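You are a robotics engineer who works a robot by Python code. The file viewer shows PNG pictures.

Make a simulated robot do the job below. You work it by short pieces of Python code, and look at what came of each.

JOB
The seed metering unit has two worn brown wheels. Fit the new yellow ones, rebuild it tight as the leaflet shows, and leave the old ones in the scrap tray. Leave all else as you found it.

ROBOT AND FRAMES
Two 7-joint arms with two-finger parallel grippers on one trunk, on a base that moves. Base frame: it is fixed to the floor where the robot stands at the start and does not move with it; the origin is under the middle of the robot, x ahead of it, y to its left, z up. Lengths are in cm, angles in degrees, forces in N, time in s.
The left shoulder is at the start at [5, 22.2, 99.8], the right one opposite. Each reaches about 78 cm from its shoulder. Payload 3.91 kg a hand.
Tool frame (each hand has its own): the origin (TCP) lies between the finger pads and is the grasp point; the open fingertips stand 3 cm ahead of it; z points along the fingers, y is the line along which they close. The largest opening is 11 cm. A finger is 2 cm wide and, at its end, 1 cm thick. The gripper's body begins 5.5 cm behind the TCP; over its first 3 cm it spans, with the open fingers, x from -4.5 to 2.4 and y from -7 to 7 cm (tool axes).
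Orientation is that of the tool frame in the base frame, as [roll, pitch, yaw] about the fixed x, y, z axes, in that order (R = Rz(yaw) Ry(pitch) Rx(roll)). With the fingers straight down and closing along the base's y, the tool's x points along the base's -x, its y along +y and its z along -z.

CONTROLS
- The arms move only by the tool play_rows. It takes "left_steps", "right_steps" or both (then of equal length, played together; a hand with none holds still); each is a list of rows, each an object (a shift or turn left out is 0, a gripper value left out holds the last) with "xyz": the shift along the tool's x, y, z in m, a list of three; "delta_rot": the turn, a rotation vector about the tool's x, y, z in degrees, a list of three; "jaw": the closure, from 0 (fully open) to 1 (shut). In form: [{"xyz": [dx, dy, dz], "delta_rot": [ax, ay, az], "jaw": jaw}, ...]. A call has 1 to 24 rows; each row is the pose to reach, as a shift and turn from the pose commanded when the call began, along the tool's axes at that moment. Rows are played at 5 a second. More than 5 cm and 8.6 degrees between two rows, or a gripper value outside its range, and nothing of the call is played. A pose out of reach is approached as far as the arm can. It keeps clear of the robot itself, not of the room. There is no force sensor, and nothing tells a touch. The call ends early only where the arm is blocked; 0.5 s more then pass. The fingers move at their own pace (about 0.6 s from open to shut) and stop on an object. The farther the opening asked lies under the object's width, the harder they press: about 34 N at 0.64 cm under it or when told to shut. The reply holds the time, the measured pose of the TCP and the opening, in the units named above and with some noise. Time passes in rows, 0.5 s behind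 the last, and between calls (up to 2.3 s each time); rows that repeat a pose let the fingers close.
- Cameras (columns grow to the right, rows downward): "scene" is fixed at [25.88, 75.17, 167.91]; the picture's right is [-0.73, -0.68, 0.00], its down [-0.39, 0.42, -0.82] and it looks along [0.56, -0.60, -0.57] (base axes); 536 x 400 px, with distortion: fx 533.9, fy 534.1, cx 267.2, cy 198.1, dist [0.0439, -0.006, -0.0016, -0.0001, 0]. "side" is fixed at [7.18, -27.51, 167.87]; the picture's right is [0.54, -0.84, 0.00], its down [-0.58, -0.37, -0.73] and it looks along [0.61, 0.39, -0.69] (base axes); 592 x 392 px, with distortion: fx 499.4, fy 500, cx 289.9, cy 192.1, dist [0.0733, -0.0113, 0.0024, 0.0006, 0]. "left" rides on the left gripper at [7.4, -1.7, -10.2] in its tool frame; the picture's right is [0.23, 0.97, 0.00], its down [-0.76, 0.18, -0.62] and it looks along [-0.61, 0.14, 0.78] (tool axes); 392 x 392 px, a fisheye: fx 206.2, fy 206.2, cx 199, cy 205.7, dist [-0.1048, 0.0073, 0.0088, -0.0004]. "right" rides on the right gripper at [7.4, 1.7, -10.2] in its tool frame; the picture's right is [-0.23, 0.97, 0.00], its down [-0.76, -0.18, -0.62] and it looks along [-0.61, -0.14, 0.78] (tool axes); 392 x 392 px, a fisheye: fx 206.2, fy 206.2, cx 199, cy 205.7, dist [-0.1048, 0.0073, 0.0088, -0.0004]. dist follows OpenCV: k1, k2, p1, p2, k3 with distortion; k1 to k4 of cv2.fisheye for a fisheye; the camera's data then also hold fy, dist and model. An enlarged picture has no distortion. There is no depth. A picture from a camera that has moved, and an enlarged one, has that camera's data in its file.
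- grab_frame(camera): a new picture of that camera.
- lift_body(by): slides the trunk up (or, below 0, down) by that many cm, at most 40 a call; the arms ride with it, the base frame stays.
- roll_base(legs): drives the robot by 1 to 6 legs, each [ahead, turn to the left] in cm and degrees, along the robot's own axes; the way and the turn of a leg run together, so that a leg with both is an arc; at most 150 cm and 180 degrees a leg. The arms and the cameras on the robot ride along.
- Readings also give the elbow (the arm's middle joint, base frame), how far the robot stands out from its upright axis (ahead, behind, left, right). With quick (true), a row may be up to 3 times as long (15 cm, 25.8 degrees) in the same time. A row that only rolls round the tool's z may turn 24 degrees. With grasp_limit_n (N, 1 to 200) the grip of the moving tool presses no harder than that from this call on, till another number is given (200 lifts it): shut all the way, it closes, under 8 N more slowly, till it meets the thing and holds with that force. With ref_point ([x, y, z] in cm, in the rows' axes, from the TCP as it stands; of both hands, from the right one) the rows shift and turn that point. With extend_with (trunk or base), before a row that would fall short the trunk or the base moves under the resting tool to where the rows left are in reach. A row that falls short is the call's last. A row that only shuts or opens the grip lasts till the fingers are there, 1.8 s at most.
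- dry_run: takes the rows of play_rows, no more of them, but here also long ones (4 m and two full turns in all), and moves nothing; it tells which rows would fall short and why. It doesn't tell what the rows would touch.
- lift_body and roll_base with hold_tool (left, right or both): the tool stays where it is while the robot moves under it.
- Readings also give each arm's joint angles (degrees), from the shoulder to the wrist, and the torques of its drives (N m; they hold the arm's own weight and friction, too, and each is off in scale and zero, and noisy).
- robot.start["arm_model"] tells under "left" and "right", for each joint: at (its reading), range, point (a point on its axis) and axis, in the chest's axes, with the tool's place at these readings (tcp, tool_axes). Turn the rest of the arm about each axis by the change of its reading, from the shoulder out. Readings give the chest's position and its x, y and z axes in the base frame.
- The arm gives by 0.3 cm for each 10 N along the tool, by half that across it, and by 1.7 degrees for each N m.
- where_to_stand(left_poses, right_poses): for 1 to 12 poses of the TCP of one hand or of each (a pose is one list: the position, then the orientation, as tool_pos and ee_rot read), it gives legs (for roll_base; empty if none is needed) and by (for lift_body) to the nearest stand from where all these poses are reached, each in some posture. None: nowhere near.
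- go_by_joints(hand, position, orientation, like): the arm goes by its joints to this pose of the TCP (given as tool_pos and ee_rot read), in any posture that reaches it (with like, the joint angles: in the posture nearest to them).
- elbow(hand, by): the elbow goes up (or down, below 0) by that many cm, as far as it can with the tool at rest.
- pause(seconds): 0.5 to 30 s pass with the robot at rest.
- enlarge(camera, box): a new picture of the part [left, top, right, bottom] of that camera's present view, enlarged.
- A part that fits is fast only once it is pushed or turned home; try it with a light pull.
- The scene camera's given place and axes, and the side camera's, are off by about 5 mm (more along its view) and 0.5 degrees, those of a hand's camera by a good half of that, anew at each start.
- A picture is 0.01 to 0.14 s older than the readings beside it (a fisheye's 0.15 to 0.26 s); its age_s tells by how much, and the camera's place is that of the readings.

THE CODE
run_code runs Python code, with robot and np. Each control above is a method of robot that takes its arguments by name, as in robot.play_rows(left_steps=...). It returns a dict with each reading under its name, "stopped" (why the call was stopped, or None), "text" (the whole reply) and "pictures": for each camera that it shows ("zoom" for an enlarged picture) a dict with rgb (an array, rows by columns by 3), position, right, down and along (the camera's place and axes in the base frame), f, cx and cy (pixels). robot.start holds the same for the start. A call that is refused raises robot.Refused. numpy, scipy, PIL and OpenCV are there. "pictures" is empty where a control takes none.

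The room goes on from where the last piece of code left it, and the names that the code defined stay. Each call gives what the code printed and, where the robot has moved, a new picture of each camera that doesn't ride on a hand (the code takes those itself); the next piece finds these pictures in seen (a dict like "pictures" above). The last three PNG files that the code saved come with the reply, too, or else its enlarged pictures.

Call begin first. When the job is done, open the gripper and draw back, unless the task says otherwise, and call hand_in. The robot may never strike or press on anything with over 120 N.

Request:
begin()

```text
The code runs in /workdir/runs/start0.
time: 0.0
left_tool_pos: [36.36, 17.49, 122.86]
left_ee_rot: [-179.9, 0.1, 180.0]
left_width: 10.99
left_joint angles: [167.0, 12.9, -144.1, 60.1, 160.2, -115.2, 25.2]
left_joint torques: [10.62, -0.55, 1.08, -5.3, -0.04, 0.1, 0.01]
left_elbow: [13.33, 27.5, 127.66]
right_tool_pos: [36.73, -16.62, 113.19]
right_ee_rot: [-180.0, -0.1, 180.0]
right_width: 11.04
right_joint angles: [138.5, 34.7, -94.3, 85.3, -49.9, 115.2, -121.7]
right_joint torques: [7.26, -1.75, 3.57, -1.85, -0.05, 0.0, -0.02]
right_elbow: [22.26, -37.48, 118.81]
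trunk travel left (down, up): [-24.0, 24.3]
robot x, y, heading: [0.15, 0.19, -0.1]
stands out: [41.5, 29.3, 34.8, 44.0]
chest position: [0.05, -0.02, 99.79]
chest axes: [[1.0, 0.0, 0.0], [0.0, 1.0, 0.0], [0.0, 0.0, 1.0]]
at 0 s; pictures: scene, side
```

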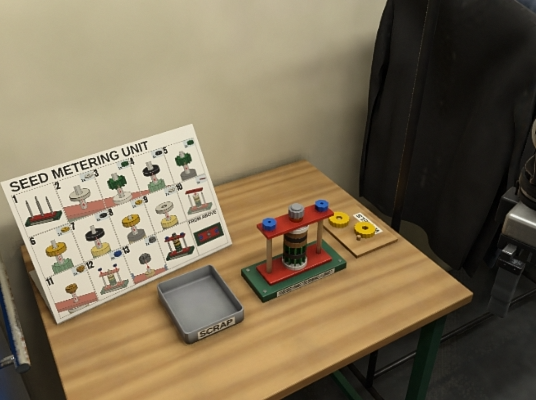

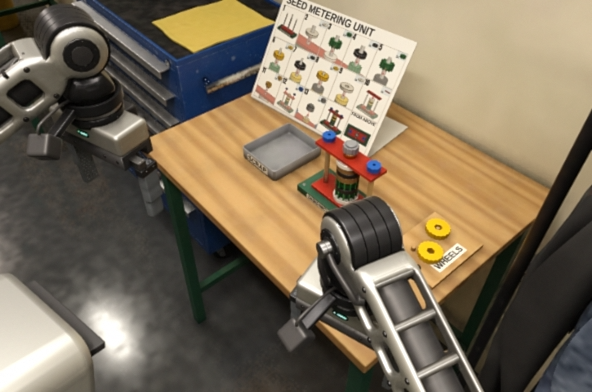

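```python
from PIL import Image
import cv2, os
def save(p,name,scale=1):
    im=Image.fromarray(np.asarray(p['rgb']).astype(np.uint8))
    if scale!=1: im=im.resize((int(im.width*scale),int(im.height*scale)),Image.LANCZOS)
    im.save(name)
r=robot.enlarge(camera='scene',box=[0,115,240,325]); print(r['text']); p=r['pictures']['zoom']; print(p['rgb'].shape); save(p,'a.png')
r=robot.enlarge(camera='scene',box=[235,185,405,310]); save(r['pictures']['zoom'],'b.png')
r=robot.enlarge(camera='side',box=[245,0,425,160]); save(r['pictures']['zoom'],'c.png')
print(robot.start.keys()); print(robot.start['arm_model'])
```

```text
1.89 times; it has an f, cx and cy of its own
(396, 536, 3)
dict_keys(['stopped', 'text', 'time', 'left_tool_pos', 'left_ee_rot', 'left_width', 'left_joint angles', 'left_joint torques', 'left_elbow', 'right_tool_pos', 'right_ee_rot', 'right_width', 'right_joint angles', 'right_joint torques', 'right_elbow', 'trunk travel left (down, up)', 'robot x, y, heading', 'stands out', 'chest position', 'chest axes', 'pictures', 'arm_model'])
{'left': {'at': [167.02, 12.92, -144.05, 60.12, 160.17, -115.17, 25.18], 'range': [[-66.0, 170.0], [-23.0, 147.0], [-147.0, 147.0], [2.0, 144.0], [-164.0, 164.0], [-115.0, 115.0], [-172.0, 172.0]], 'point': [[5.0, 15.78, 0.0], [5.0, 22.22, 0.0], [6.95, 24.22, 8.48], [13.15, 27.73, 28.16], [20.26, 25.15, 33.79], [36.29, 17.61, 42.14], [36.3, 17.6, 36.64]], 'axis': [[0.0, -1.0, 0.0], [-0.9744, 0.0, 0.2246], [-0.2189, -0.2236, -0.9498], [0.5314, 0.789, -0.3083], [-0.8186, 0.3847, -0.4265], [-0.426, -0.9047, 0.0015], [-0.0005, 0.002, 1.0]], 'slides': [False, False, False, False, False, False, False], 'tcp': [36.3, 17.58, 23.14], 'tool_axes': [[-1.0, 0.0006, -0.0005], [0.0006, 1.0, -0.002], [0.0005, -0.002, -1.0]]}, 'right': {'at':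 [138.54, 34.72, -94.31, 85.31, -49.91, 115.16, -121.68], 'range': [[-66.0, 170.0], [-23.0, 147.0], [-147.0, 147.0], [2.0, 144.0], [-164.0, 164.0], [-115.0, 115.0], [-172.0, 172.0]], 'point': [[5.0, -15.78, 0.0], [5.0, -22.22, 0.0], [9.86, -27.31, 5.5], [22.06, -37.53, 19.08], [27.46, -31.7, 24.17], [36.77, -16.62, 32.49], [36.77, -16.62, 26.99]], 'axis': [[0.0, -1.0, 0.0], [0.7494, 0.0, -0.6621], [0.5442, -0.5696, 0.616], [-0.719, 0.0617, 0.6923], [0.4753, 0.7704, 0.425], [-0.851, 0.5252, -0.0003], [0.0001, -0.0004, -1.0]], 'slides': [False, False, False, False, False, False, False], 'tcp': [36.77, -16.62, 13.49], 'tool_axes': [[-1.0, 0.0, -0.0001], [0.0, 1.0, -0.0004], [0.0001, -0.0004, -1.0]]}}
at 0 s; pictures: a.png, b.png, c.png
```

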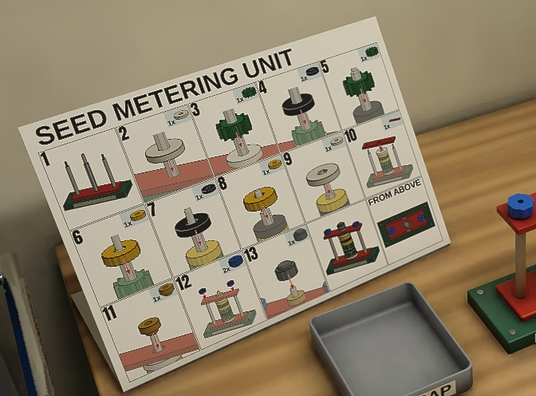

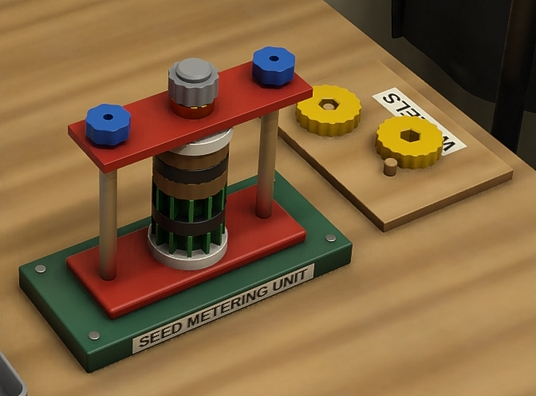

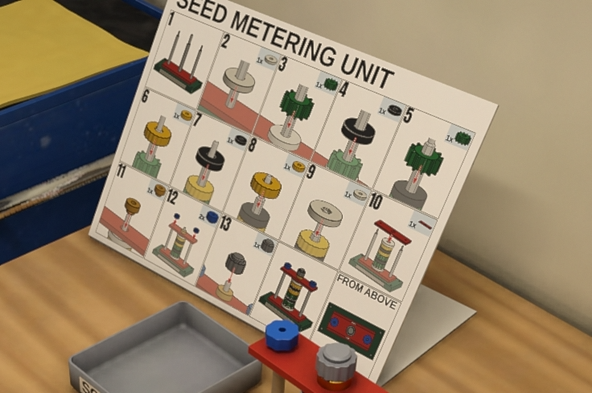

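```python
def zoom(cam,box):
    return robot.enlarge(camera=cam,box=[int(round(b)) for b in box])['pictures']['zoom']
def sheet(ps,name,cols=2,scale=1):
    ims=[np.asarray(p['rgb'] if isinstance(p,dict) else p).astype(np.uint8) for p in ps]
    h=max(i.shape[0] for i in ims); w=max(i.shape[1] for i in ims)
    rows=(len(ims)+cols-1)//cols
    S=np.zeros((h*rows,w*cols,3),np.uint8)
    for k,i in enumerate(ims):
        S[(k//cols)*h:(k//cols)*h+i.shape[0],(k%cols)*w:(k%cols)*w+i.shape[1]]=i
    save({'rgb':S},name,scale)
sheet([zoom('scene',b) for b in ([5,160,115,242],[100,130,210,212],[20,205,130,287],[115,175,225,257])],'a.png',scale=1.3)
sheet([zoom('scene',b) for b in ([40,255,140,330],[115,215,235,305],[250,195,340,262],[250,235,345,306])],'b.png',scale=1.3)
sheet([zoom('side',b) for b in ([245,60,345,126],[305,75,405,141],[300,125,400,191],[395,205,495,285])],'c.png',scale=1.3)
```

```text
at 0 s; pictures: a.png, b.png, c.png
```

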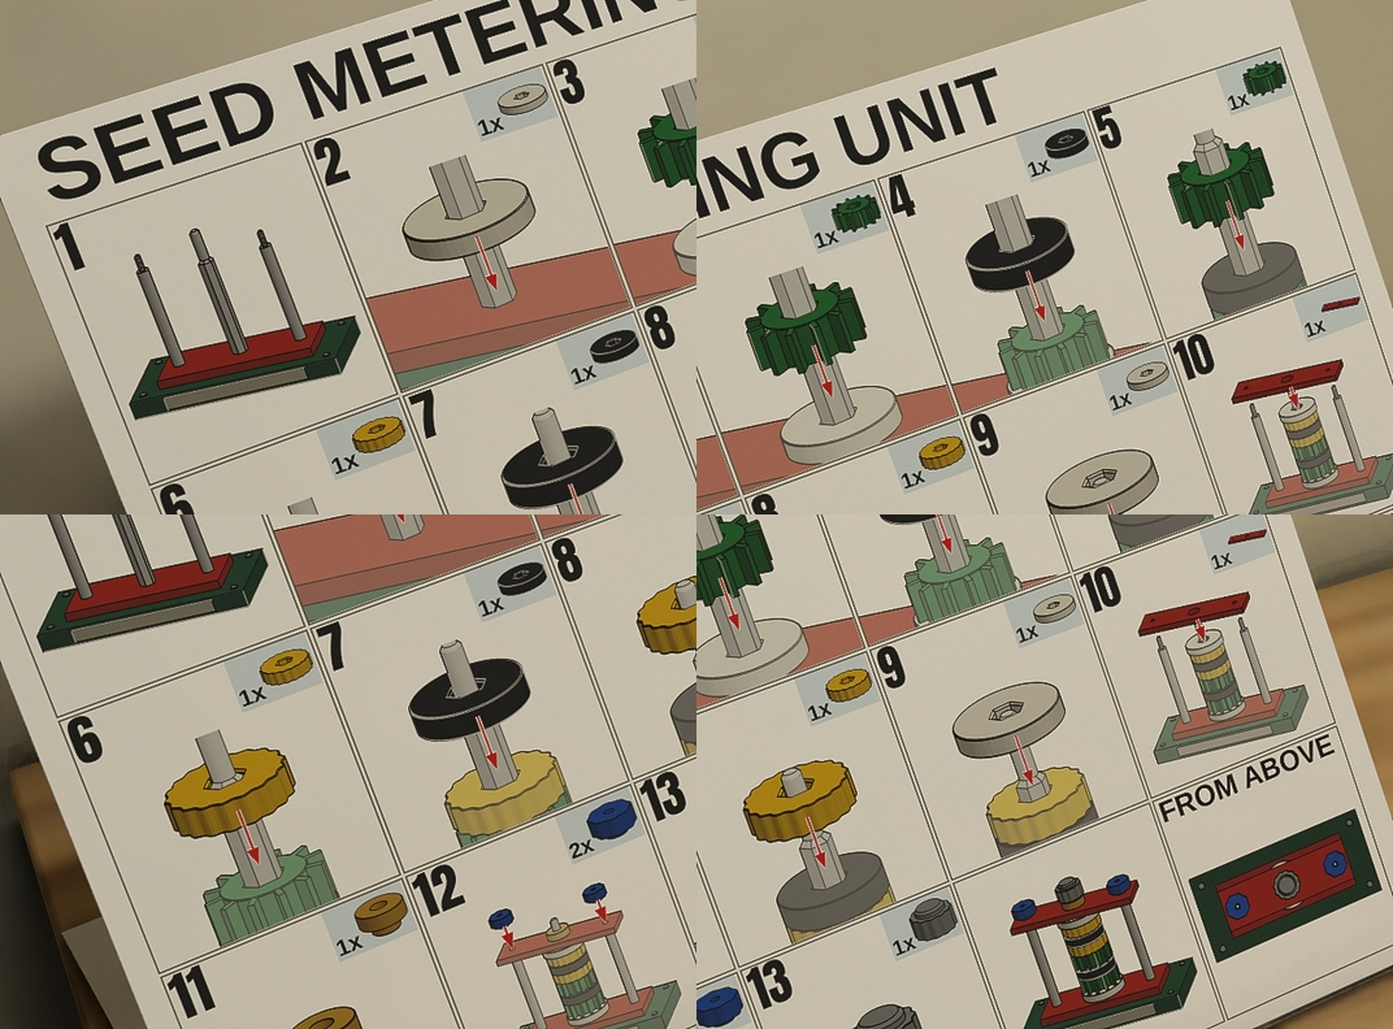

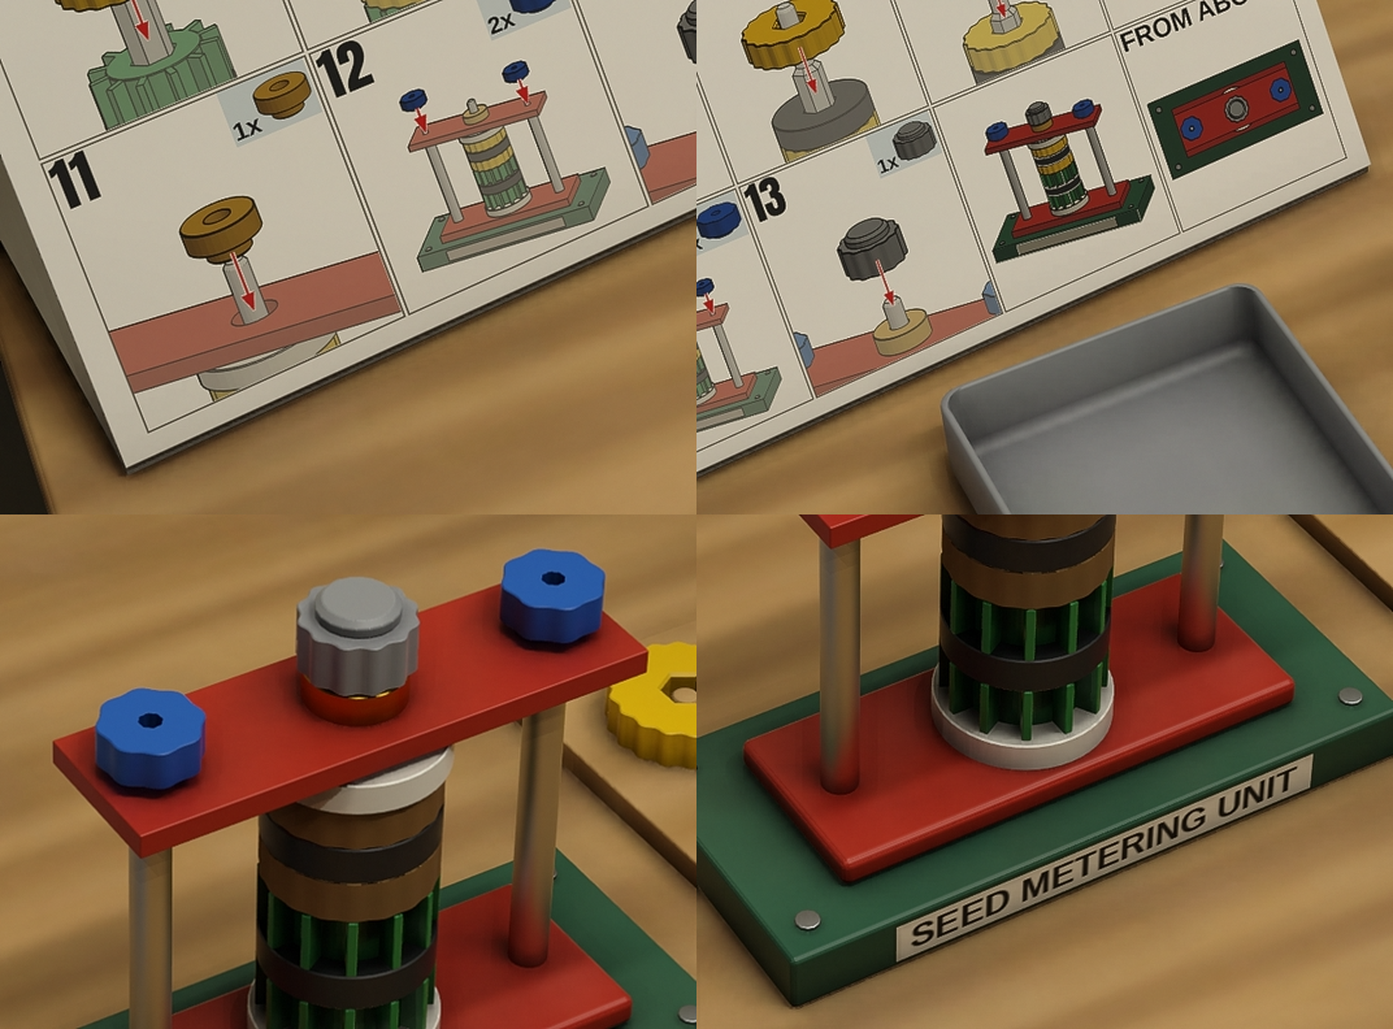

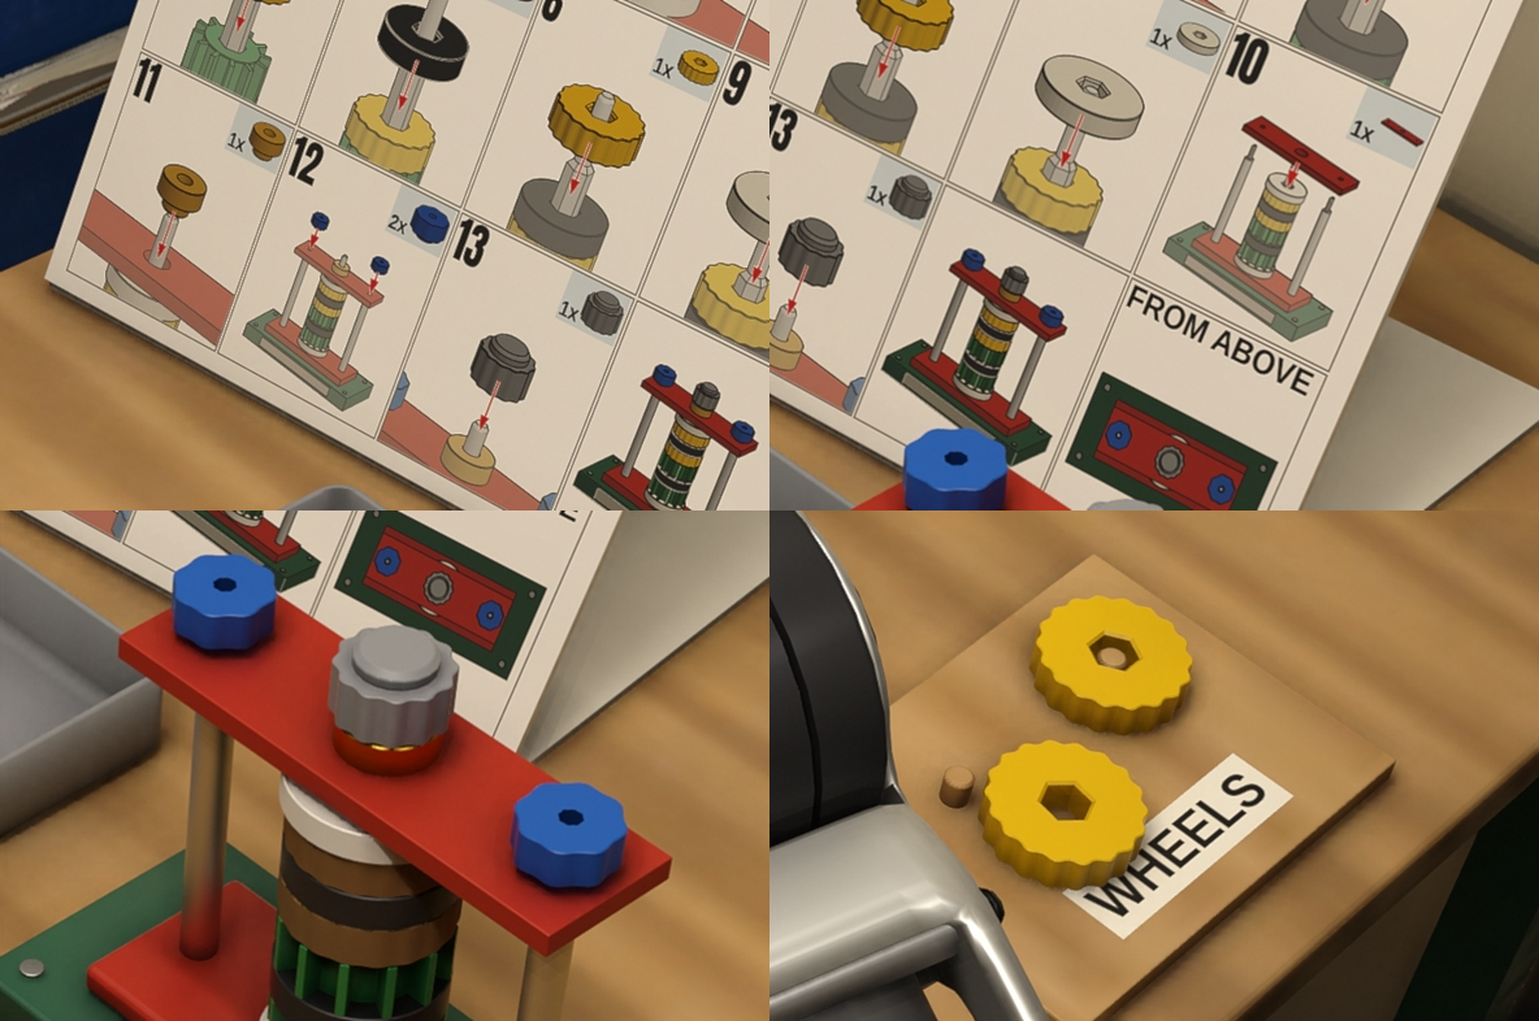

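```python
for k,p in robot.start['pictures'].items():
    print(k,{a:(b if a!='rgb' else b.shape) for a,b in p.items()})
zs=zoom('scene',[235,185,405,310]); zd=zoom('side',[290,115,490,290])
print({a:(b if a!='rgb' else b.shape) for a,b in zs.items()})
print({a:(b if a!='rgb' else b.shape) for a,b in zd.items()})
save(zs,'a.png',2); save(zd,'b.png',2)
l=robot.grab_frame(camera='left')['pictures']['left']; r=robot.grab_frame(camera='right')['pictures']['right']
print({a:(b if a!='rgb' else b.shape) for a,b in l.items()})
sheet([l,r],'c.png',scale=1.5)
```

```text
scene {'position': array([ 25.88,  75.17, 167.91]), 'right': array([-0.7317, -0.6817,  0.    ]), 'down': array([-0.3905,  0.4191, -0.8197]), 'along': array([ 0.5587, -0.5997, -0.5728]), 'f': 533.9, 'cx': 267.2, 'cy': 198.1, 'fy': 534.1, 'dist': array([ 0.0439, -0.006 , -0.0016, -0.0001,  0.    ]), 'model': 'radial', 'age_s': 0.036, 'rgb': (400, 536, 3)}
right {'position': array([ 29.37, -14.87, 123.47]), 'right': array([ 0.2268,  0.9739, -0.001 ]), 'down': array([ 0.7614, -0.1766,  0.6238]), 'along': array([ 0.6074, -0.1422, -0.7816]), 'f': 206.2, 'cx': 199.0, 'cy': 205.7, 'fy': 206.2, 'dist': array([-0.1048,  0.0073,  0.0088, -0.0004]), 'model': 'fisheye', 'age_s': 0.21, 'rgb': (392, 392, 3)}
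left {'position': array([ 29.07,  15.89, 133.11]), 'right': array([-0.2274,  0.9738, -0.0024]), 'down': array([0.7611, 0.1792, 0.6235]), 'along': array([ 0.6076,  0.1398, -0.7819]), 'f': 206.2, 'cx': 199.0, 'cy': 205.7, 'fy': 206.2, 'dist': array([-0.1048,  0.0073,  0.0088, -0.0004]), 'model': 'fisheye', 'age_s': 0.218, 'rgb': (392, 392, 3)}
side {'position': array([  7.18, -27.51, 167.87]), 'right': array([ 0.5376, -0.8432,  0.    ]), 'down': array([-0.5803, -0.37  , -0.7255]), 'along': array([ 0.6118,  0.39  , -0.6882]), 'f': 499.4, 'cx': 289.9, 'cy': 192.1, 'fy': 500.0, 'dist': array([ 0.0733, -0.0113,  0.0024,  0.0006,  0.    ]), 'model': 'radial', 'age_s': 0.02, 'rgb': (392, 592, 3)}
{'position': array([ 25.88,  75.17, 167.91]), 'right': array([-0.7317, -0.6817,  0.    ]), 'down': array([-0.3905,  0.4191, -0.8197]), 'along': array([ 0.5587, -0.5997, -0.5728]), 'f': 1687.5, 'cx': 101.7, 'cy': 41.9, 'age_s': 0.036, 'rgb': (396, 536, 3)}
{'position': array([  7.18, -27.51, 167.87]), 'right': array([ 0.5376, -0.8432,  0.    ]), 'down': array([-0.5803, -0.37  , -0.7255]), 'along': array([ 0.6118,  0.39  , -0.6882]), 'f': 1124.2, 'cx': 73.3, 'cy': 173.2, 'age_s': 0.02, 'rgb': (393, 592, 3)}
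{'position': array([ 29.07,  15.89, 133.11]), 'right': array([-0.2274,  0.9738, -0.0024]), 'down': array([0.7611, 0.1792, 0.6235]), 'along': array([ 0.6076,  0.1398, -0.7819]), 'f': 206.2, 'cx': 199.0, 'cy': 205.7, 'fy': 206.2, 'dist': array([-0.1048,  0.0073,  0.0088, -0.0004]), 'model': 'fisheye', 'age_s': 0.218, 'rgb': (392, 392, 3)}
at 0 s; pictures: a.png, b.png, c.png
```

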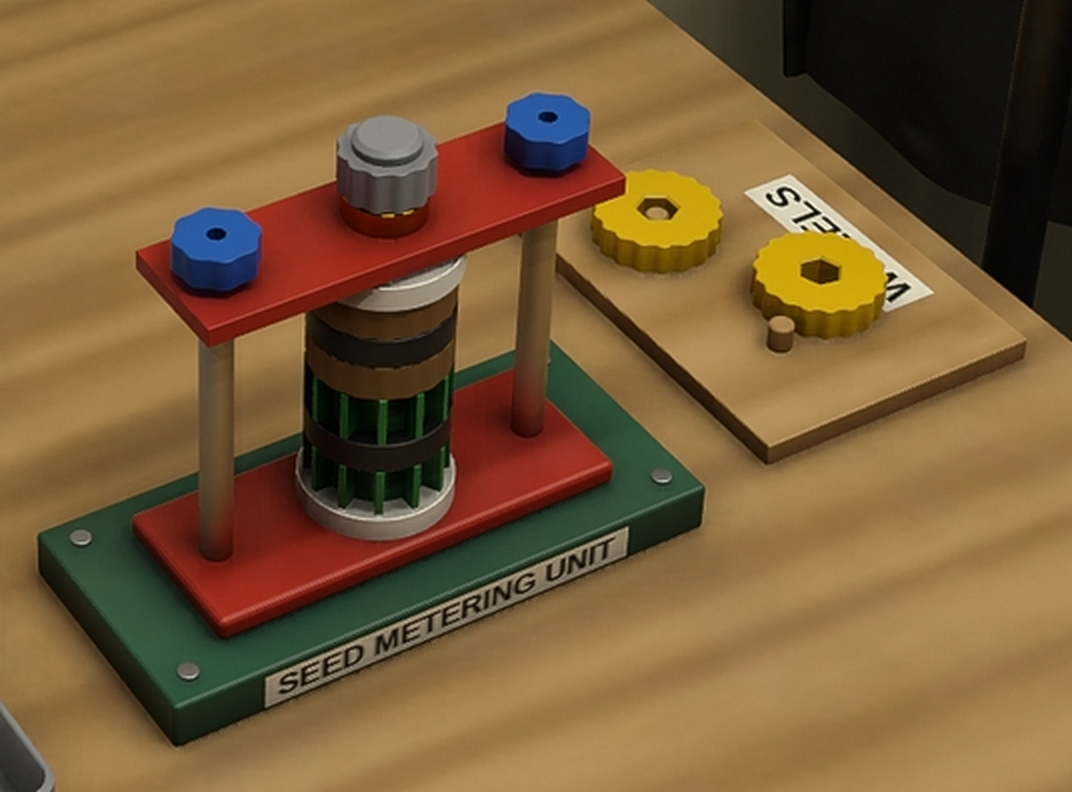

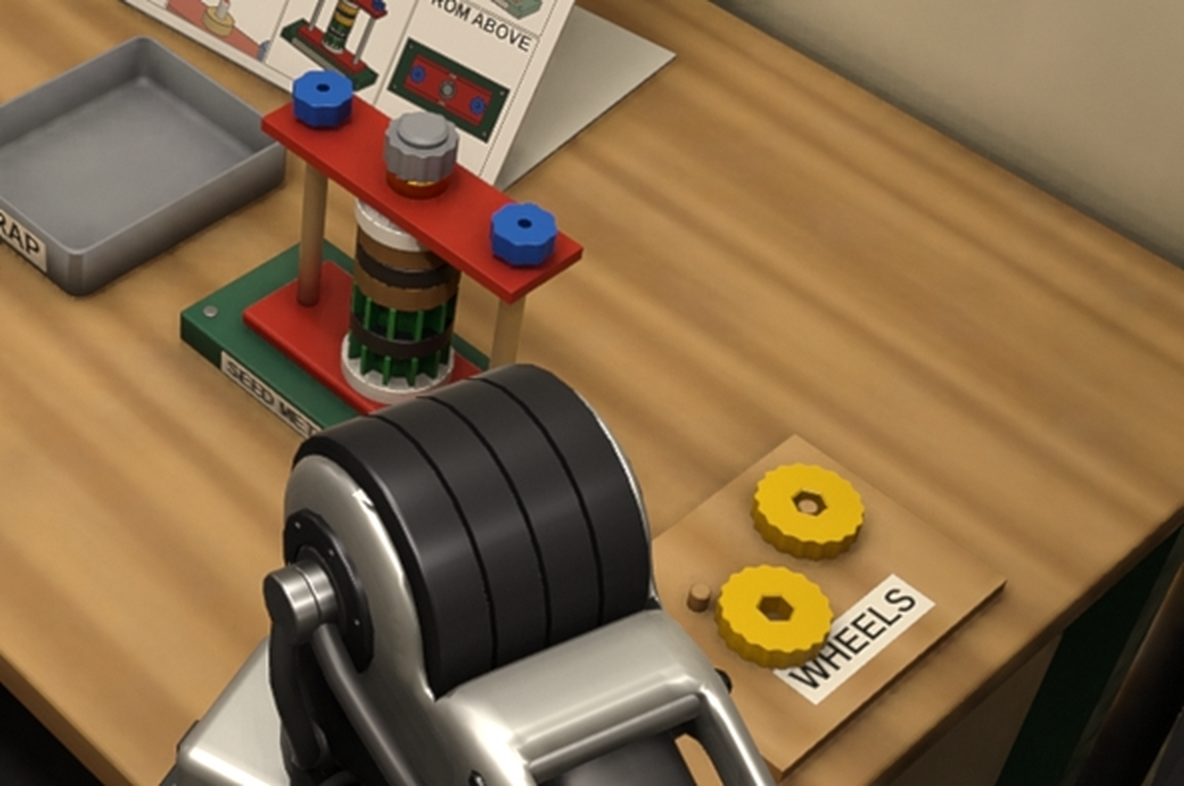

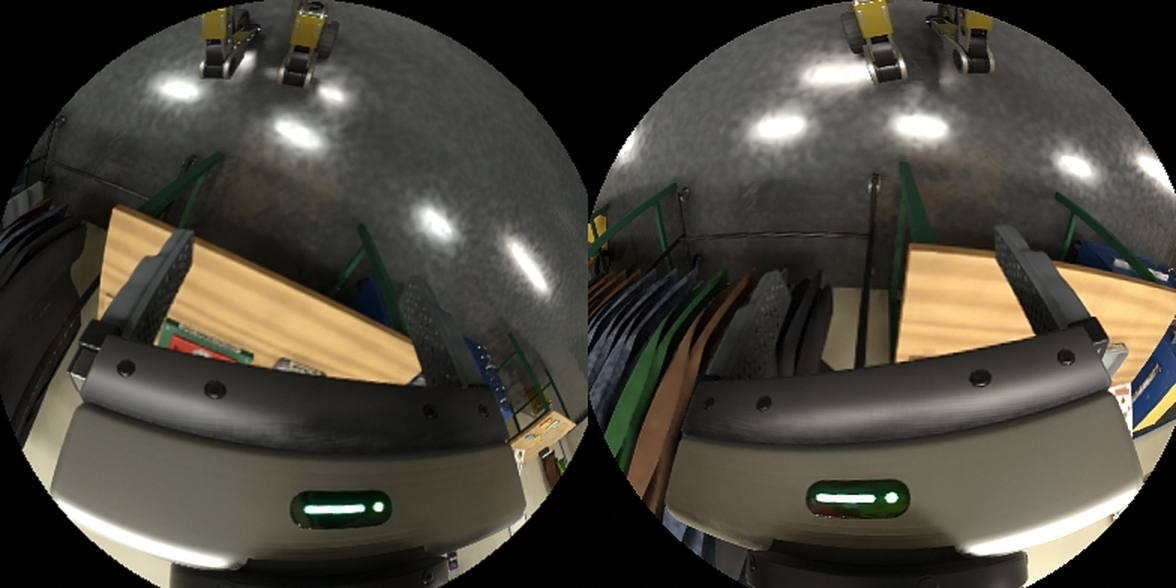

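```python
from scipy.spatial.transform import Rotation as Rot
from scipy.optimize import least_squares
np.set_printoptions(precision=2,suppress=True,linewidth=160)
def ray(p,uv):
    u,v=uv
    if p.get('model')=='radial':
        K=np.array([[p['f'],0,p['cx']],[0,p['fy'],p['cy']],[0,0,1.]])
        x,y=cv2.undistortPoints(np.array([[[u,v]]],float),K,np.array(p['dist']))[0,0]
    elif p.get('model')=='fisheye':
        K=np.array([[p['f'],0,p['cx']],[0,p['fy'],p['cy']],[0,0,1.]])
        x,y=cv2.fisheye.undistortPoints(np.array([[[u,v]]],float),K,np.array(p['dist']))[0,0]
    else:
        x,y=(u-p['cx'])/p['f'],(v-p['cy'])/p['f']
    d=x*np.array(p['right'])+y*np.array(p['down'])+np.array(p['along'])
    return np.array(p['position'],float),d/np.linalg.norm(d)
def proj(p,X):
    X=np.atleast_2d(X)-np.array(p['position'])
    C=np.stack([X@p['right'],X@p['down'],X@p['along']],1)
    if p.get('model')=='radial':
        K=np.array([[p['f'],0,p['cx']],[0,p['fy'],p['cy']],[0,0,1.]])
        return cv2.projectPoints(C,np.zeros(3),np.zeros(3),K,np.array(p['dist']))[0][:,0]
    if p.get('model')=='fisheye':
        r=np.hypot(C[:,0],C[:,1]); th=np.arctan2(r,C[:,2]); k=p['dist']
        td=th*(1+k[0]*th**2+k[1]*th**4+k[2]*th**6+k[3]*th**8)
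        return np.stack([p['cx']+p['f']*td*C[:,0]/r,p['cy']+p['f']*td*C[:,1]/r],1)
    return np.stack([p['cx']+p['f']*C[:,0]/C[:,2],p['cy']+p['f']*C[:,1]/C[:,2]],1)
def tri(obs):
    A=np.zeros((3,3));b=np.zeros(3);rs=[ray(p,uv) for p,uv in obs]
    for o,d in rs:
        M=np.eye(3)-np.outer(d,d);A+=M;b+=M@o
    X=np.linalg.solve(A,b)
    return X,[round(float(np.linalg.norm(np.cross(X-o,d))),2) for o,d in rs]
def onz(p,uv,z):
    o,d=ray(p,uv); return o+d*(z-o[2])/d[2]
h=lambda u,v,s=2:((u+.5)/s-.5,(v+.5)/s-.5)
pts={'nutL':((215,234),(323,88)),'nutR':((548,117),(524,223)),'cap':((387,135),(422,126)),
'plate_near_L':((212,334),(262,121)),'plate_near_R':((625,177),(513,291)),
'wheelA':((657,207),(809,503)),'wheelB':((820,269),(776,607)),'peg':((781,324),(700,591)),
'bolt':((188,670),(210,311)),'boardfar':((757,120),(796,434)),'green_corner_bot':((177,745),(182,335))}
for k,(a,b) in pts.items(): print(k,*tri([(zs,h(*a)),(zd,h(*b))]))
S=robot.start['pictures']['scene'];D=robot.start['pictures']['side']
for z in (75,):
  for nm,uv in {'tabNR':(472,294),'tabFR':(303,160),'tabFL':(24,243),'trayNL':(187,344),'trayNR':(243,320),'leafL':(57,323),'leafR':(232,244)}.items(): print(nm,onz(S,uv,z))
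```

```text
nutL [ 84.47  12.04 102.4 ] [0.48, 0.48]
nutR [ 80.7   -0.38 102.33] [0.46, 0.46]
cap [ 82.56   5.86 103.97] [0.46, 0.46]
plate_near_L [ 82.56  14.26 100.7 ] [0.51, 0.51]
plate_near_R [ 78.05  -1.31 100.68] [0.48, 0.48]
wheelA [ 85.62 -14.93  87.92] [0.41, 0.41]
wheelB [ 78.61 -15.96  87.94] [0.39, 0.39]
peg [ 78.01 -12.58  87.54] [0.38, 0.38]
bolt [81.67 16.36 87.99] [0.45, 0.45]
boardfar [ 81.32 -14.08  95.26] [0.93, 0.93]
green_corner_bot [80.99 17.68 86.05] [0.52, 0.52]
tabNR [ 53.04 -26.18  75.  ]
tabFR [122.97 -46.8   75.  ]
tabFL [149.94  37.96  75.  ]
trayNL [91.45 30.42 75.  ]
trayNR [87.37 17.28 75.  ]
leafL [117.64  46.42  75.  ]
leafR [108.7    0.24  75.  ]
at 0 s; pictures: none, as the robot has not moved
```

```python
for nm,uv in {'tabNR':(472,294),'tabFR':(303,160),'tabFL':(24,243),'trayNL':(187,344),'trayNR':(243,320),'leafL':(57,323),'leafR':(232,244),'tabnear_mid':(265,399),'tableft':(66,399)}.items(): print(nm,onz(S,uv,86))
for nm,uv in {'tabNL':(149,142),'tabNR':(366,366),'tabFR':(549,187),'trayNR':(274,180),'trayNL':(245,163)}.items(): print('side',nm,onz(D,uv,86))
for nm,uv in {'g1':(177,745),'g2':(703,522),'g3':(40,568),'b1':(769,463),'b2':(1025,357)}.items(): print(nm,onz(zs,h(*uv),86))
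print(robot.where_to_stand(right_poses=[[82.5,5.8,103,180,0,180],[85.6,-15,88,180,0,180],[82.5,5.8,115,180,0,180],[80,28,92,180,0,180]]))
print(robot.where_to_stand(left_poses=[[82.5,5.8,103,180,0,180],[82.5,5.8,115,180,0,180],[80,28,92,180,0,180]]))
save(S,'a.png',2);save(D,'b.png',2)
```

```text
tabNR [ 49.82 -14.18  86.  ]
tabFR [111.47 -32.36  86.  ]
tabFL [135.25  42.37  86.  ]
trayNL [83.69 35.71 86.  ]
trayNR [80.09 24.13 86.  ]
leafL [106.77  49.83  86.  ]
leafR [98.89  9.11 86.  ]
tabnear_mid [64.56 34.21 86.  ]
tableft [89.86 57.51 86.  ]
side tabNL [76.17 60.72 86.  ]
side tabNR [ 50.28 -15.63  86.  ]
side tabFR [114.45 -31.76  86.  ]
side trayNR [81.49 24.47 86.  ]
side trayNL [82.88 34.25 86.  ]
g1 [80.4  17.95 86.  ]
g2 [74.11 -2.77 86.  ]
g3 [89.75 15.06 86.  ]
b1 [74.23 -6.99 86.  ]
b2 [ 70.63 -18.62  86.  ]
{'stopped': None, 'text': 'legs: [[0.0, 31.0], [43.73, 0.0], [0.0, -31.0]]\nby: 10.0', 'legs': [[0.0, 31.0], [43.73, 0.0], [0.0, -31.0]], 'by': 10.0, 'pictures': {}}
{'stopped': None, 'text': 'legs: [[0.0, -18.4], [23.72, 0.0], [0.0, -11.6]]\nby: 20.0', 'legs': [[0.0, -18.4], [23.72, 0.0], [0.0, -11.6]], 'by': 20.0, 'pictures': {}}
at 0 s; pictures: scene, side, a.png, b.png
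```

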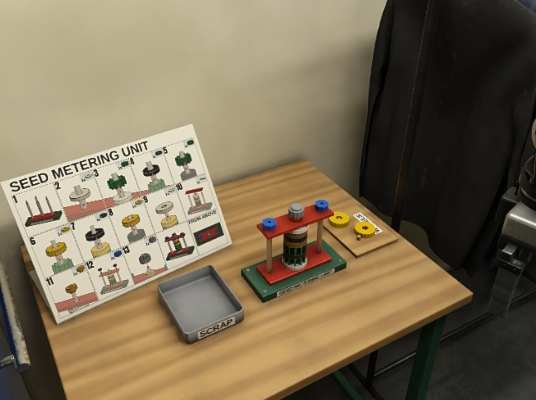

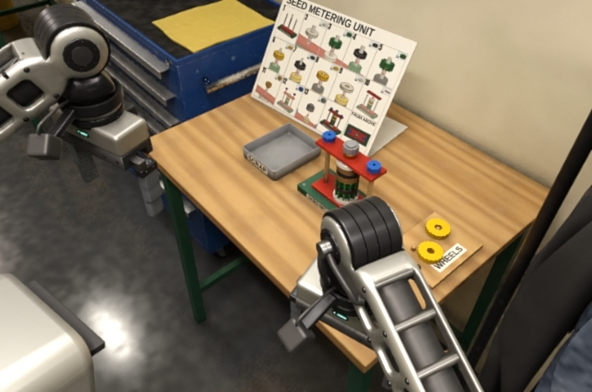

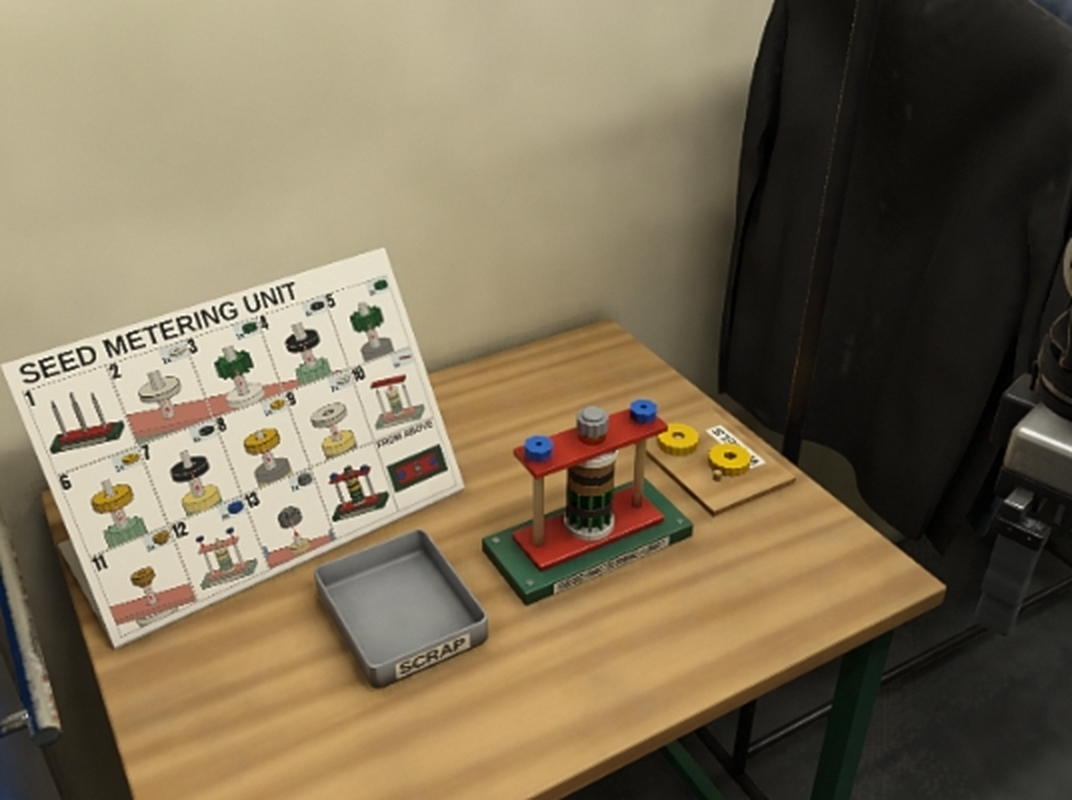

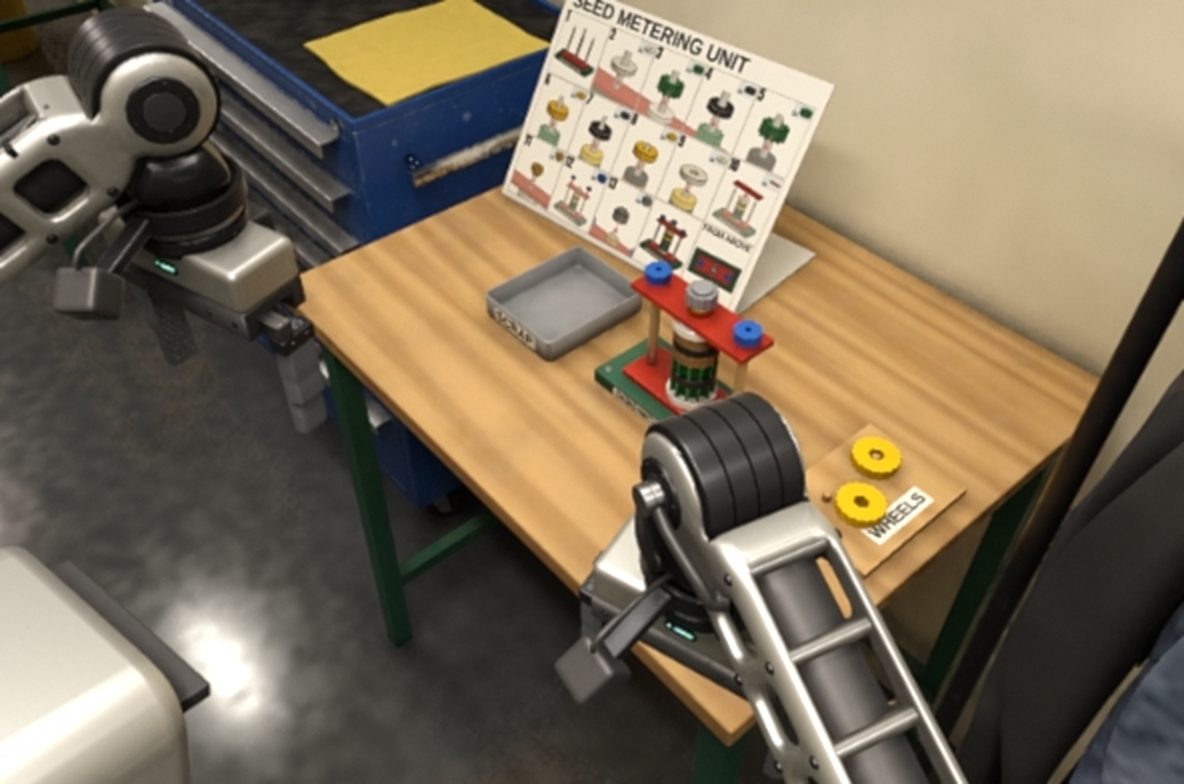

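```python
AM=robot.start['arm_model']
def fk(hand,q):
    m=AM[hand]; R=np.eye(3); t=np.zeros(3); pts=[]
    for a,p,ax,qi in zip(m['at'],m['point'],m['axis'],q):
        p=np.array(p); ax=np.array(ax)/np.linalg.norm(ax)
        pts.append(R@p+t)
        Ri=Rot.from_rotvec(ax*np.radians(qi-a)).as_matrix()
        t=R@(p-Ri@p)+t; R=R@Ri
    return R@np.array(m['tcp'])+t, R@np.array(m['tool_axes']).T, np.array(pts)
def Rdown(yaw):  # yaw 0: camera toward -x (tool x = -x); positive = counter-clockwise from above
    return Rot.from_euler('xyz',[180,0,180+yaw],degrees=True).as_matrix()
def ik(hand,P,R,q0,w=0.003):
    rg=np.array(AM[hand]['range']); q0=np.clip(np.array(q0,float),rg[:,0]+.1,rg[:,1]-.1); mid=rg.mean(1); half=(rg[:,1]-rg[:,0])/2
    def f(q):
        p,r,_=fk(hand,q)
        return np.r_[p-P,Rot.from_matrix(r@R.T).as_rotvec()*30,0.1*(((q-mid)/half)**3)[:6]]
    s=least_squares(f,q0,bounds=(rg[:,0],rg[:,1]))
    return s.x,np.linalg.norm(s.fun[:6])
for H in (124,118):
  for dx,dy in ((55,-8),(50,-8),(52,-14)):
    print('H',H,dx,dy)
    for nm,(u,v,z) in {'cap':(0,0,105),'hi':(0,0,113),'wheelA':(9,-19,90),'tray':(0,22,91),'park':(-16,0,89)}.items():
        q,e=ik('right',np.array([dx+u,dy+v,z-H]),Rdown(90),[90,40,-60,70,-50,90,-150])
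        q2,e2=ik('right',np.array([dx+u,dy+v,z-H]),Rdown(0),[90,40,-60,70,130,-90,0])
        print('  ',nm,q.round(),round(e,2),fk('right',q)[2][3].round(),'|',q2.round(),round(e2,2))
print(onz(S,(369,386),8),onz(S,(369,386),0))
print(Rdown(0))
```

```text
H 124 55 -8
   cap [ 120.   12. -136.  103.  -90.   45. -172.] 14.55 [ 31. -27.  13.] | [ 93.  15. -95.  63.  94. -87.  48.] 0.0
   hi [ 110.   22. -105.  102.  -90.   78. -172.] 16.38 [ 32. -31.   9.] | [103.  14. -97.  61. 103. -93.  46.] 0.0
   wheelA [  98.   26. -147.   84. -122.   29. -172.] 18.53 [ 32. -34.   2.] | [ 74.   8. -72.   8.  72. -75.  -1.] 2.03
   tray [  94.  -15. -128.   68.  -90.   49. -172.] 13.61 [ 33. -13.   1.] | [ 74. -23. -90.  23.  78. -75.  47.] 4.4
   park [ 108.    5. -147.  108.  -92.   33. -172.] 2.98 [ 34. -24.   8.] | [ 70.  29. -96. 101.  69. -78.  76.] 0.0
H 124 50 -8
   cap [ 116.   17. -127.  108.  -90.   56. -172.] 12.02 [ 31. -30.  12.] | [ 95.  22. -98.  81.  96. -85.  58.] 0.0
   hi [ 100.   24.  -89.  106.  -90.   93. -172.] 13.43 [ 33. -32.   5.] | [106.  21. -99.  79. 105. -90.  57.] 0.0
   wheelA [ 100.   28. -147.   92. -121.   33. -172.] 16.32 [ 32. -35.   3.] | [ 71.  25. -79.  41.  76. -79.  16.] 0.0
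   tray [  93.  -15. -125.   71.  -90.   53. -172.] 10.71 [ 33. -13.   0.] | [ 73. -23. -90.  29.  76. -78.  53.] 1.5
   park [ 109.    5. -147.  113.  -90.   33. -172.] 0.3 [ 34. -24.   8.] | [ 69.  31. -99. 112.  65. -79.  85.] 0.0
H 124 52 -14
   cap [ 127.   15. -147.  112.  -93.   36. -172.] 13.71 [ 29. -29.  16.] | [ 95.  29. -97.  79.  95. -86.  50.] 0.0
   hi [ 113.   30. -108.  111.  -90.   78. -172.] 16.14 [ 30. -35.  10.] | [105.  27. -99.  77. 104. -91.  48.] 0.0
   wheelA [  97.   34. -147.   87. -129.   28. -172.] 18.6 [ 30. -38.   1.] | [ 73.  14. -56.   8.  59. -77.  -7.] 0.24
   tray [  97.   -9. -130.   78.  -90.   48. -172.] 10.96 [ 34. -16.   2.] | [ 72. -17. -86.  30.  73. -80.  48.] 0.0
   park [ 107.   19. -147.  116. -103.   38. -172.] 2.11 [ 33. -31.   7.] | [ 67.  42. -95. 113.  66. -79.  74.] 0.0
H 118 55 -8
   cap [ 113.   20. -114.  103.  -90.   69. -172.] 15.98 [ 32. -31.  11.] | [100.  14. -97.  62. 101. -91.  47.] 0.0
   hi [  97.   21.  -76.   97.  -90.  105. -172.] 17.24 [ 33. -31.   4.] | [109.  11. -98.  55. 108. -98.  43.] 0.0
   wheelA [ 106.   27. -147.   91. -118.   33. -172.] 19.58 [ 31. -35.   6.] | [ 80.   8. -64.   8.  64. -82.  -1.] 1.0
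   tray [  97.  -12. -120.   71.  -90.   57. -172.] 13.81 [ 34. -14.   3.] | [ 81. -23. -90.  24.  83. -80.  48.] 3.58
   park [ 115.   11. -141.  115.  -90.   40. -172.] 4.07 [ 32. -26.  11.] | [ 81.  30. -99. 107.  79. -80.  78.] 0.0
H 118 50 -8
   cap [ 105.   24.  -99.  107.  -90.   84. -172.] 13.18 [ 32. -32.   7.] | [103.  21. -99.  80. 103. -89.  57.] 0.0
   hi [  91.   20.  -65.  101.  -89.  115. -172.] 13.75 [ 34. -30.   1.] | [113.  19. -99.  74. 111. -95.  54.] 0.0
   wheelA [ 108.   29. -147.   98. -116.   37. -172.] 17.46 [ 31. -36.   7.] | [ 79.  29. -86.  49.  83. -83.  20.] 0.0
   tray [  96.  -11. -116.   75.  -90.   62. -172.] 10.87 [ 34. -15.   2.] | [ 80. -23. -90.  31.  82. -83.  54.] 0.71
   park [ 113.   14. -137.  120.  -90.   44. -172.] 1.41 [ 32. -28.  10.] | [  81.   32. -101.  117.   76.  -80.   88.] 0.0
H 118 52 -14
   cap [ 124.   24. -129.  113.  -90.   58. -172.] 15.65 [ 29. -33.  14.] | [103.  28. -99.  78. 102. -90.  49.] 0.0
   hi [  91.   27.  -66.  105.  -88.  115. -172.] 16.64 [ 32. -34.   1.] | [ 113.   25. -101.   72.  110.  -96.   46.] 0.0
   wheelA [ 105.   35. -147.   94. -124.   35. -172.] 19.93 [ 30. -38.   5.] | [ 78.  24. -78.  29.  78. -84.   3.] 0.0
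   tray [ 100.   -5. -121.   82.  -90.   57. -172.] 11.34 [ 34. -18.   4.] | [ 80. -13. -89.  40.  81. -84.  53.] 0.0
   park [ 118.   19. -147.  124.  -96.   38. -172.] 3.23 [ 31. -31.  12.] | [ 79.  43. -98. 118.  75. -80.  77.] 0.0
[ 78.56 -33.12   8.  ] [ 81.2  -38.54   0.  ]
[[-1.  0.  0.]
 [ 0.  1.  0.]
 [ 0.  0. -1.]]
at 0 s; pictures: none, as the robot has not moved
```

```python
print(onz(l,(145,52),0),onz(l,(197,57),0),onz(r,(200,54),0),onz(r,(258,49),0))
print('legs',onz(l,(240,151),0),onz(l,(147,103),0),onz(r,(210,109),0),onz(r,(314,130),0))
U=np.array([np.cos(np.radians(-17)),np.sin(np.radians(-17)),0]);V=np.array([-U[1],U[0],0])
T=np.array([82.56,5.86,0])-60*U+13*V
a=np.degrees(np.arctan2(T[1],T[0])); d=np.hypot(T[0],T[1]); print(T,a,d)
print(robot.lift_body(by=18)['text'])
rr=robot.roll_base(legs=[[0,float(a)],[float(d),0],[0,float(-17-a)]]); print(rr['text'])
l=robot.grab_frame(camera='left')['pictures']['left']; r=robot.grab_frame(camera='right')['pictures']['right']
sheet([l,r],'c.png',scale=1.5)
```

```text
[ 17.93 -22.53   0.  ] [17.51 11.57  0.  ] [ 16.36 -11.38   0.  ] [16.83 24.04  0.  ]
legs [77.47 56.73  0.  ] [ 56.04 -13.35   0.  ] [ 54.3 -14.    0. ] [76.99 57.42  0.  ]
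[28.98 35.83  0.  ] 51.03426712477152 46.087769566254885
time: 2.8
left_tool_pos: [36.36, 17.58, 140.82]
left_ee_rot: [-179.9, 0.1, 180.0]
left_width: 10.99
left_joint angles: [167.1, 12.9, -144.3, 60.3, 160.3, -115.0, 25.0]
left_joint torques: [10.02, -1.12, 1.08, -5.56, 0.01, -0.04, -0.02]
left_elbow: [12.78, 27.82, 145.86]
right_tool_pos: [36.74, -16.66, 131.19]
right_ee_rot: [-180.0, -0.1, 180.0]
right_width: 11.04
right_joint angles: [138.4, 34.8, -94.1, 85.3, -50.0, 115.2, -121.6]
right_joint torques: [7.84, -2.16, 3.64, -2.06, 0.05, 0.12, -0.08]
right_elbow: [21.86, -37.38, 136.88]
trunk travel left (down, up): [-42.0, 6.3]
robot x, y, heading: [0.15, 0.19, -0.1]
stands out: [41.5, 29.3, 34.8, 44.0]
chest position: [-0.06, 0.04, 117.8]
chest axes: [[1.0, 0.0, -0.0001], [0.0, 1.0, -0.0001], [0.0001, 0.0001, 1.0]]
time: 10.8
left_tool_pos: [68.8, 41.97, 140.98]
left_ee_rot: [-179.9, -0.1, 163.1]
left_width: 10.99
left_joint angles: [166.9, 12.8, -144.1, 59.9, 160.2, -115.3, 25.1]
left_joint torques: [10.97, 0.09, 1.08, -4.93, 0.0, 0.15, 0.02]
left_elbow: [49.43, 58.29, 146.07]
right_tool_pos: [59.3, 9.14, 131.23]
right_ee_rot: [-180.0, 0.1, 163.1]
right_width: 11.04
right_joint angles: [138.3, 34.8, -93.9, 85.5, -50.0, 115.2, -121.4]
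right_joint torques: [7.59, -2.51, 3.41, -1.95, -0.05, 0.03, -0.04]
right_elbow: [39.02, -6.89, 136.5]
trunk travel left (down, up): [-42.0, 6.3]
robot x, y, heading: [28.66, 35.55, -17.0]
stands out: [41.4, 29.3, 34.8, 44.0]
chest position: [29.09, 35.75, 117.81]
chest axes: [[0.957, -0.2902, 0.0], [0.2902, 0.957, -0.0003], [0.0001, 0.0003, 1.0]]
at 11 s; pictures: scene, side, c.png
```

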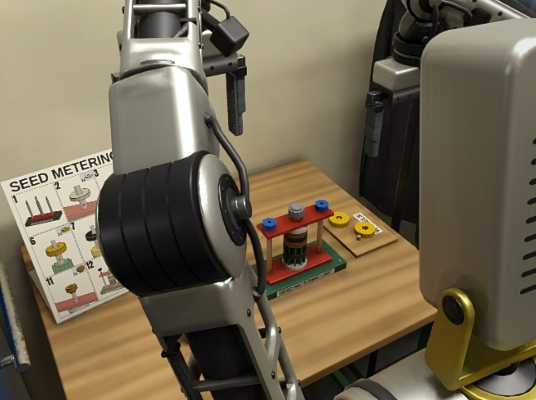

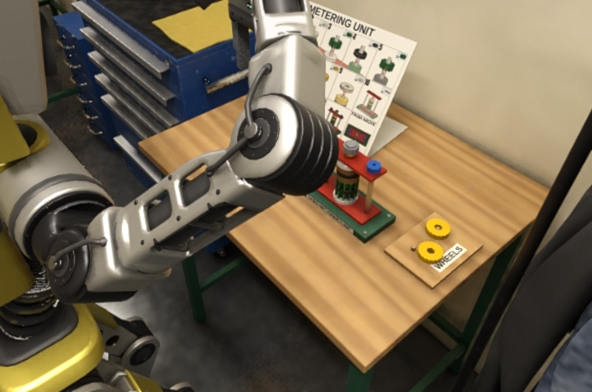

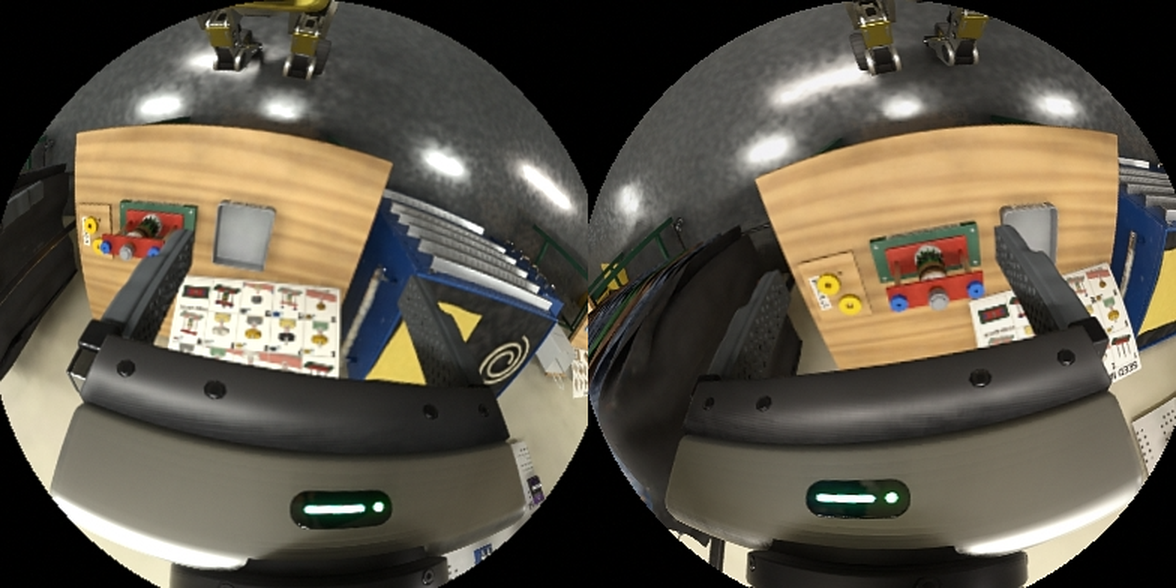

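```python
def rd():
    return robot.pause(seconds=0.5)
st=rr
def chest(st):
    return np.array(st['chest position']),np.array(st['chest axes']).T
def eul(R): return Rot.from_matrix(R).as_euler('xyz',degrees=True)
def Rof(e): return Rot.from_euler('xyz',e,degrees=True).as_matrix()
c,Rc=chest(st); print(Rc)
Pr=np.array([42,-14,6.]); q,e=ik('right',Pr,Rdown(0),[100,30,-100,80,100,-90,50]); print(q,e)
try:
    st=robot.go_by_joints(hand='right',position=(c+Rc@Pr).tolist(),orientation=eul(Rc@Rdown(0)).tolist(),like=q.tolist()); print(st['text'])
except robot.Refused as ex: print(ex)
for Pl in ([30,30,0.],[35,25,-5.],[32,20,-8]):
    q,e=ik('left',np.array(Pl),Rdown(0),[100,30,-100,80,100,-90,50]); print(Pl,q,e,fk('left',q)[2][3])
    q,e=ik('left',np.array(Pl),Rdown(0),[100,30,100,80,-100,-90,-50]); print(Pl,q,e,fk('left',q)[2][3])
```

```text
[[ 0.96  0.29  0.  ]
 [-0.29  0.96  0.  ]
 [ 0.   -0.    1.  ]]
[ 131.01   31.45 -100.2    86.47  124.21 -103.74   56.07] 0.00037523832945375054
time: 16.7
left_tool_pos: [68.81, 41.91, 140.9]
left_ee_rot: [-179.9, -0.1, 163.1]
left_width: 10.99
left_joint angles: [166.9, 12.7, -144.1, 59.6, 160.2, -115.5, 25.1]
left_joint torques: [10.68, -0.51, 1.06, -5.04, -0.04, 0.11, 0.03]
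left_elbow: [49.84, 58.22, 145.89]
right_tool_pos: [65.31, 10.07, 123.85]
right_ee_rot: [-179.8, 0.2, 162.9]
right_width: 11.04
right_joint angles: [129.4, 31.2, -97.7, 85.9, 122.7, -105.2, 57.0]
right_joint torques: [9.06, -1.15, 3.9, -1.71, 0.02, -0.17, 0.04]
right_elbow: [42.92, -6.27, 134.47]
trunk travel left (down, up): [-42.0, 6.3]
robot x, y, heading: [28.66, 35.55, -17.0]
stands out: [46.8, 29.3, 34.7, 42.5]
chest position: [28.95, 35.69, 117.55]
chest axes: [[0.9569, -0.2905, 0.0], [0.2905, 0.9569, 0.0001], [0.0, -0.0001, 1.0]]
[30, 30, 0.0] [ 130.92   72.86  -94.18  120.95  119.83 -112.89   53.8 ] 0.0004972166829321441 [13.16 50.07  6.89]
[30, 30, 0.0] [ 170.    -23.    142.75  118.81 -153.96  -70.59  -46.31] 1.318725022554726 [11.41 11.71 27.17]
[35, 25, -5.0] [ 122.4    62.55  -98.68  118.89  112.83 -100.41   57.3 ] 0.00027699556364305686 [18.22 47.72  8.04]
[35, 25, -5.0] [ 160.3   -23.    147.    115.55 -144.28  -66.4   -44.96] 3.633908461847823 [15.96 11.6  25.63]
[32, 20, -8] [118.3   57.79 -96.91 128.08 112.34 -94.26  70.22] 0.00030580776242564156 [20.56 46.34  8.11]
[32, 20, -8] [ 160.52  -23.    147.    124.35 -138.43  -63.26  -52.43] 8.321936063927252 [15.86 11.6  25.67]
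at 17 s; pictures: scene, side
```

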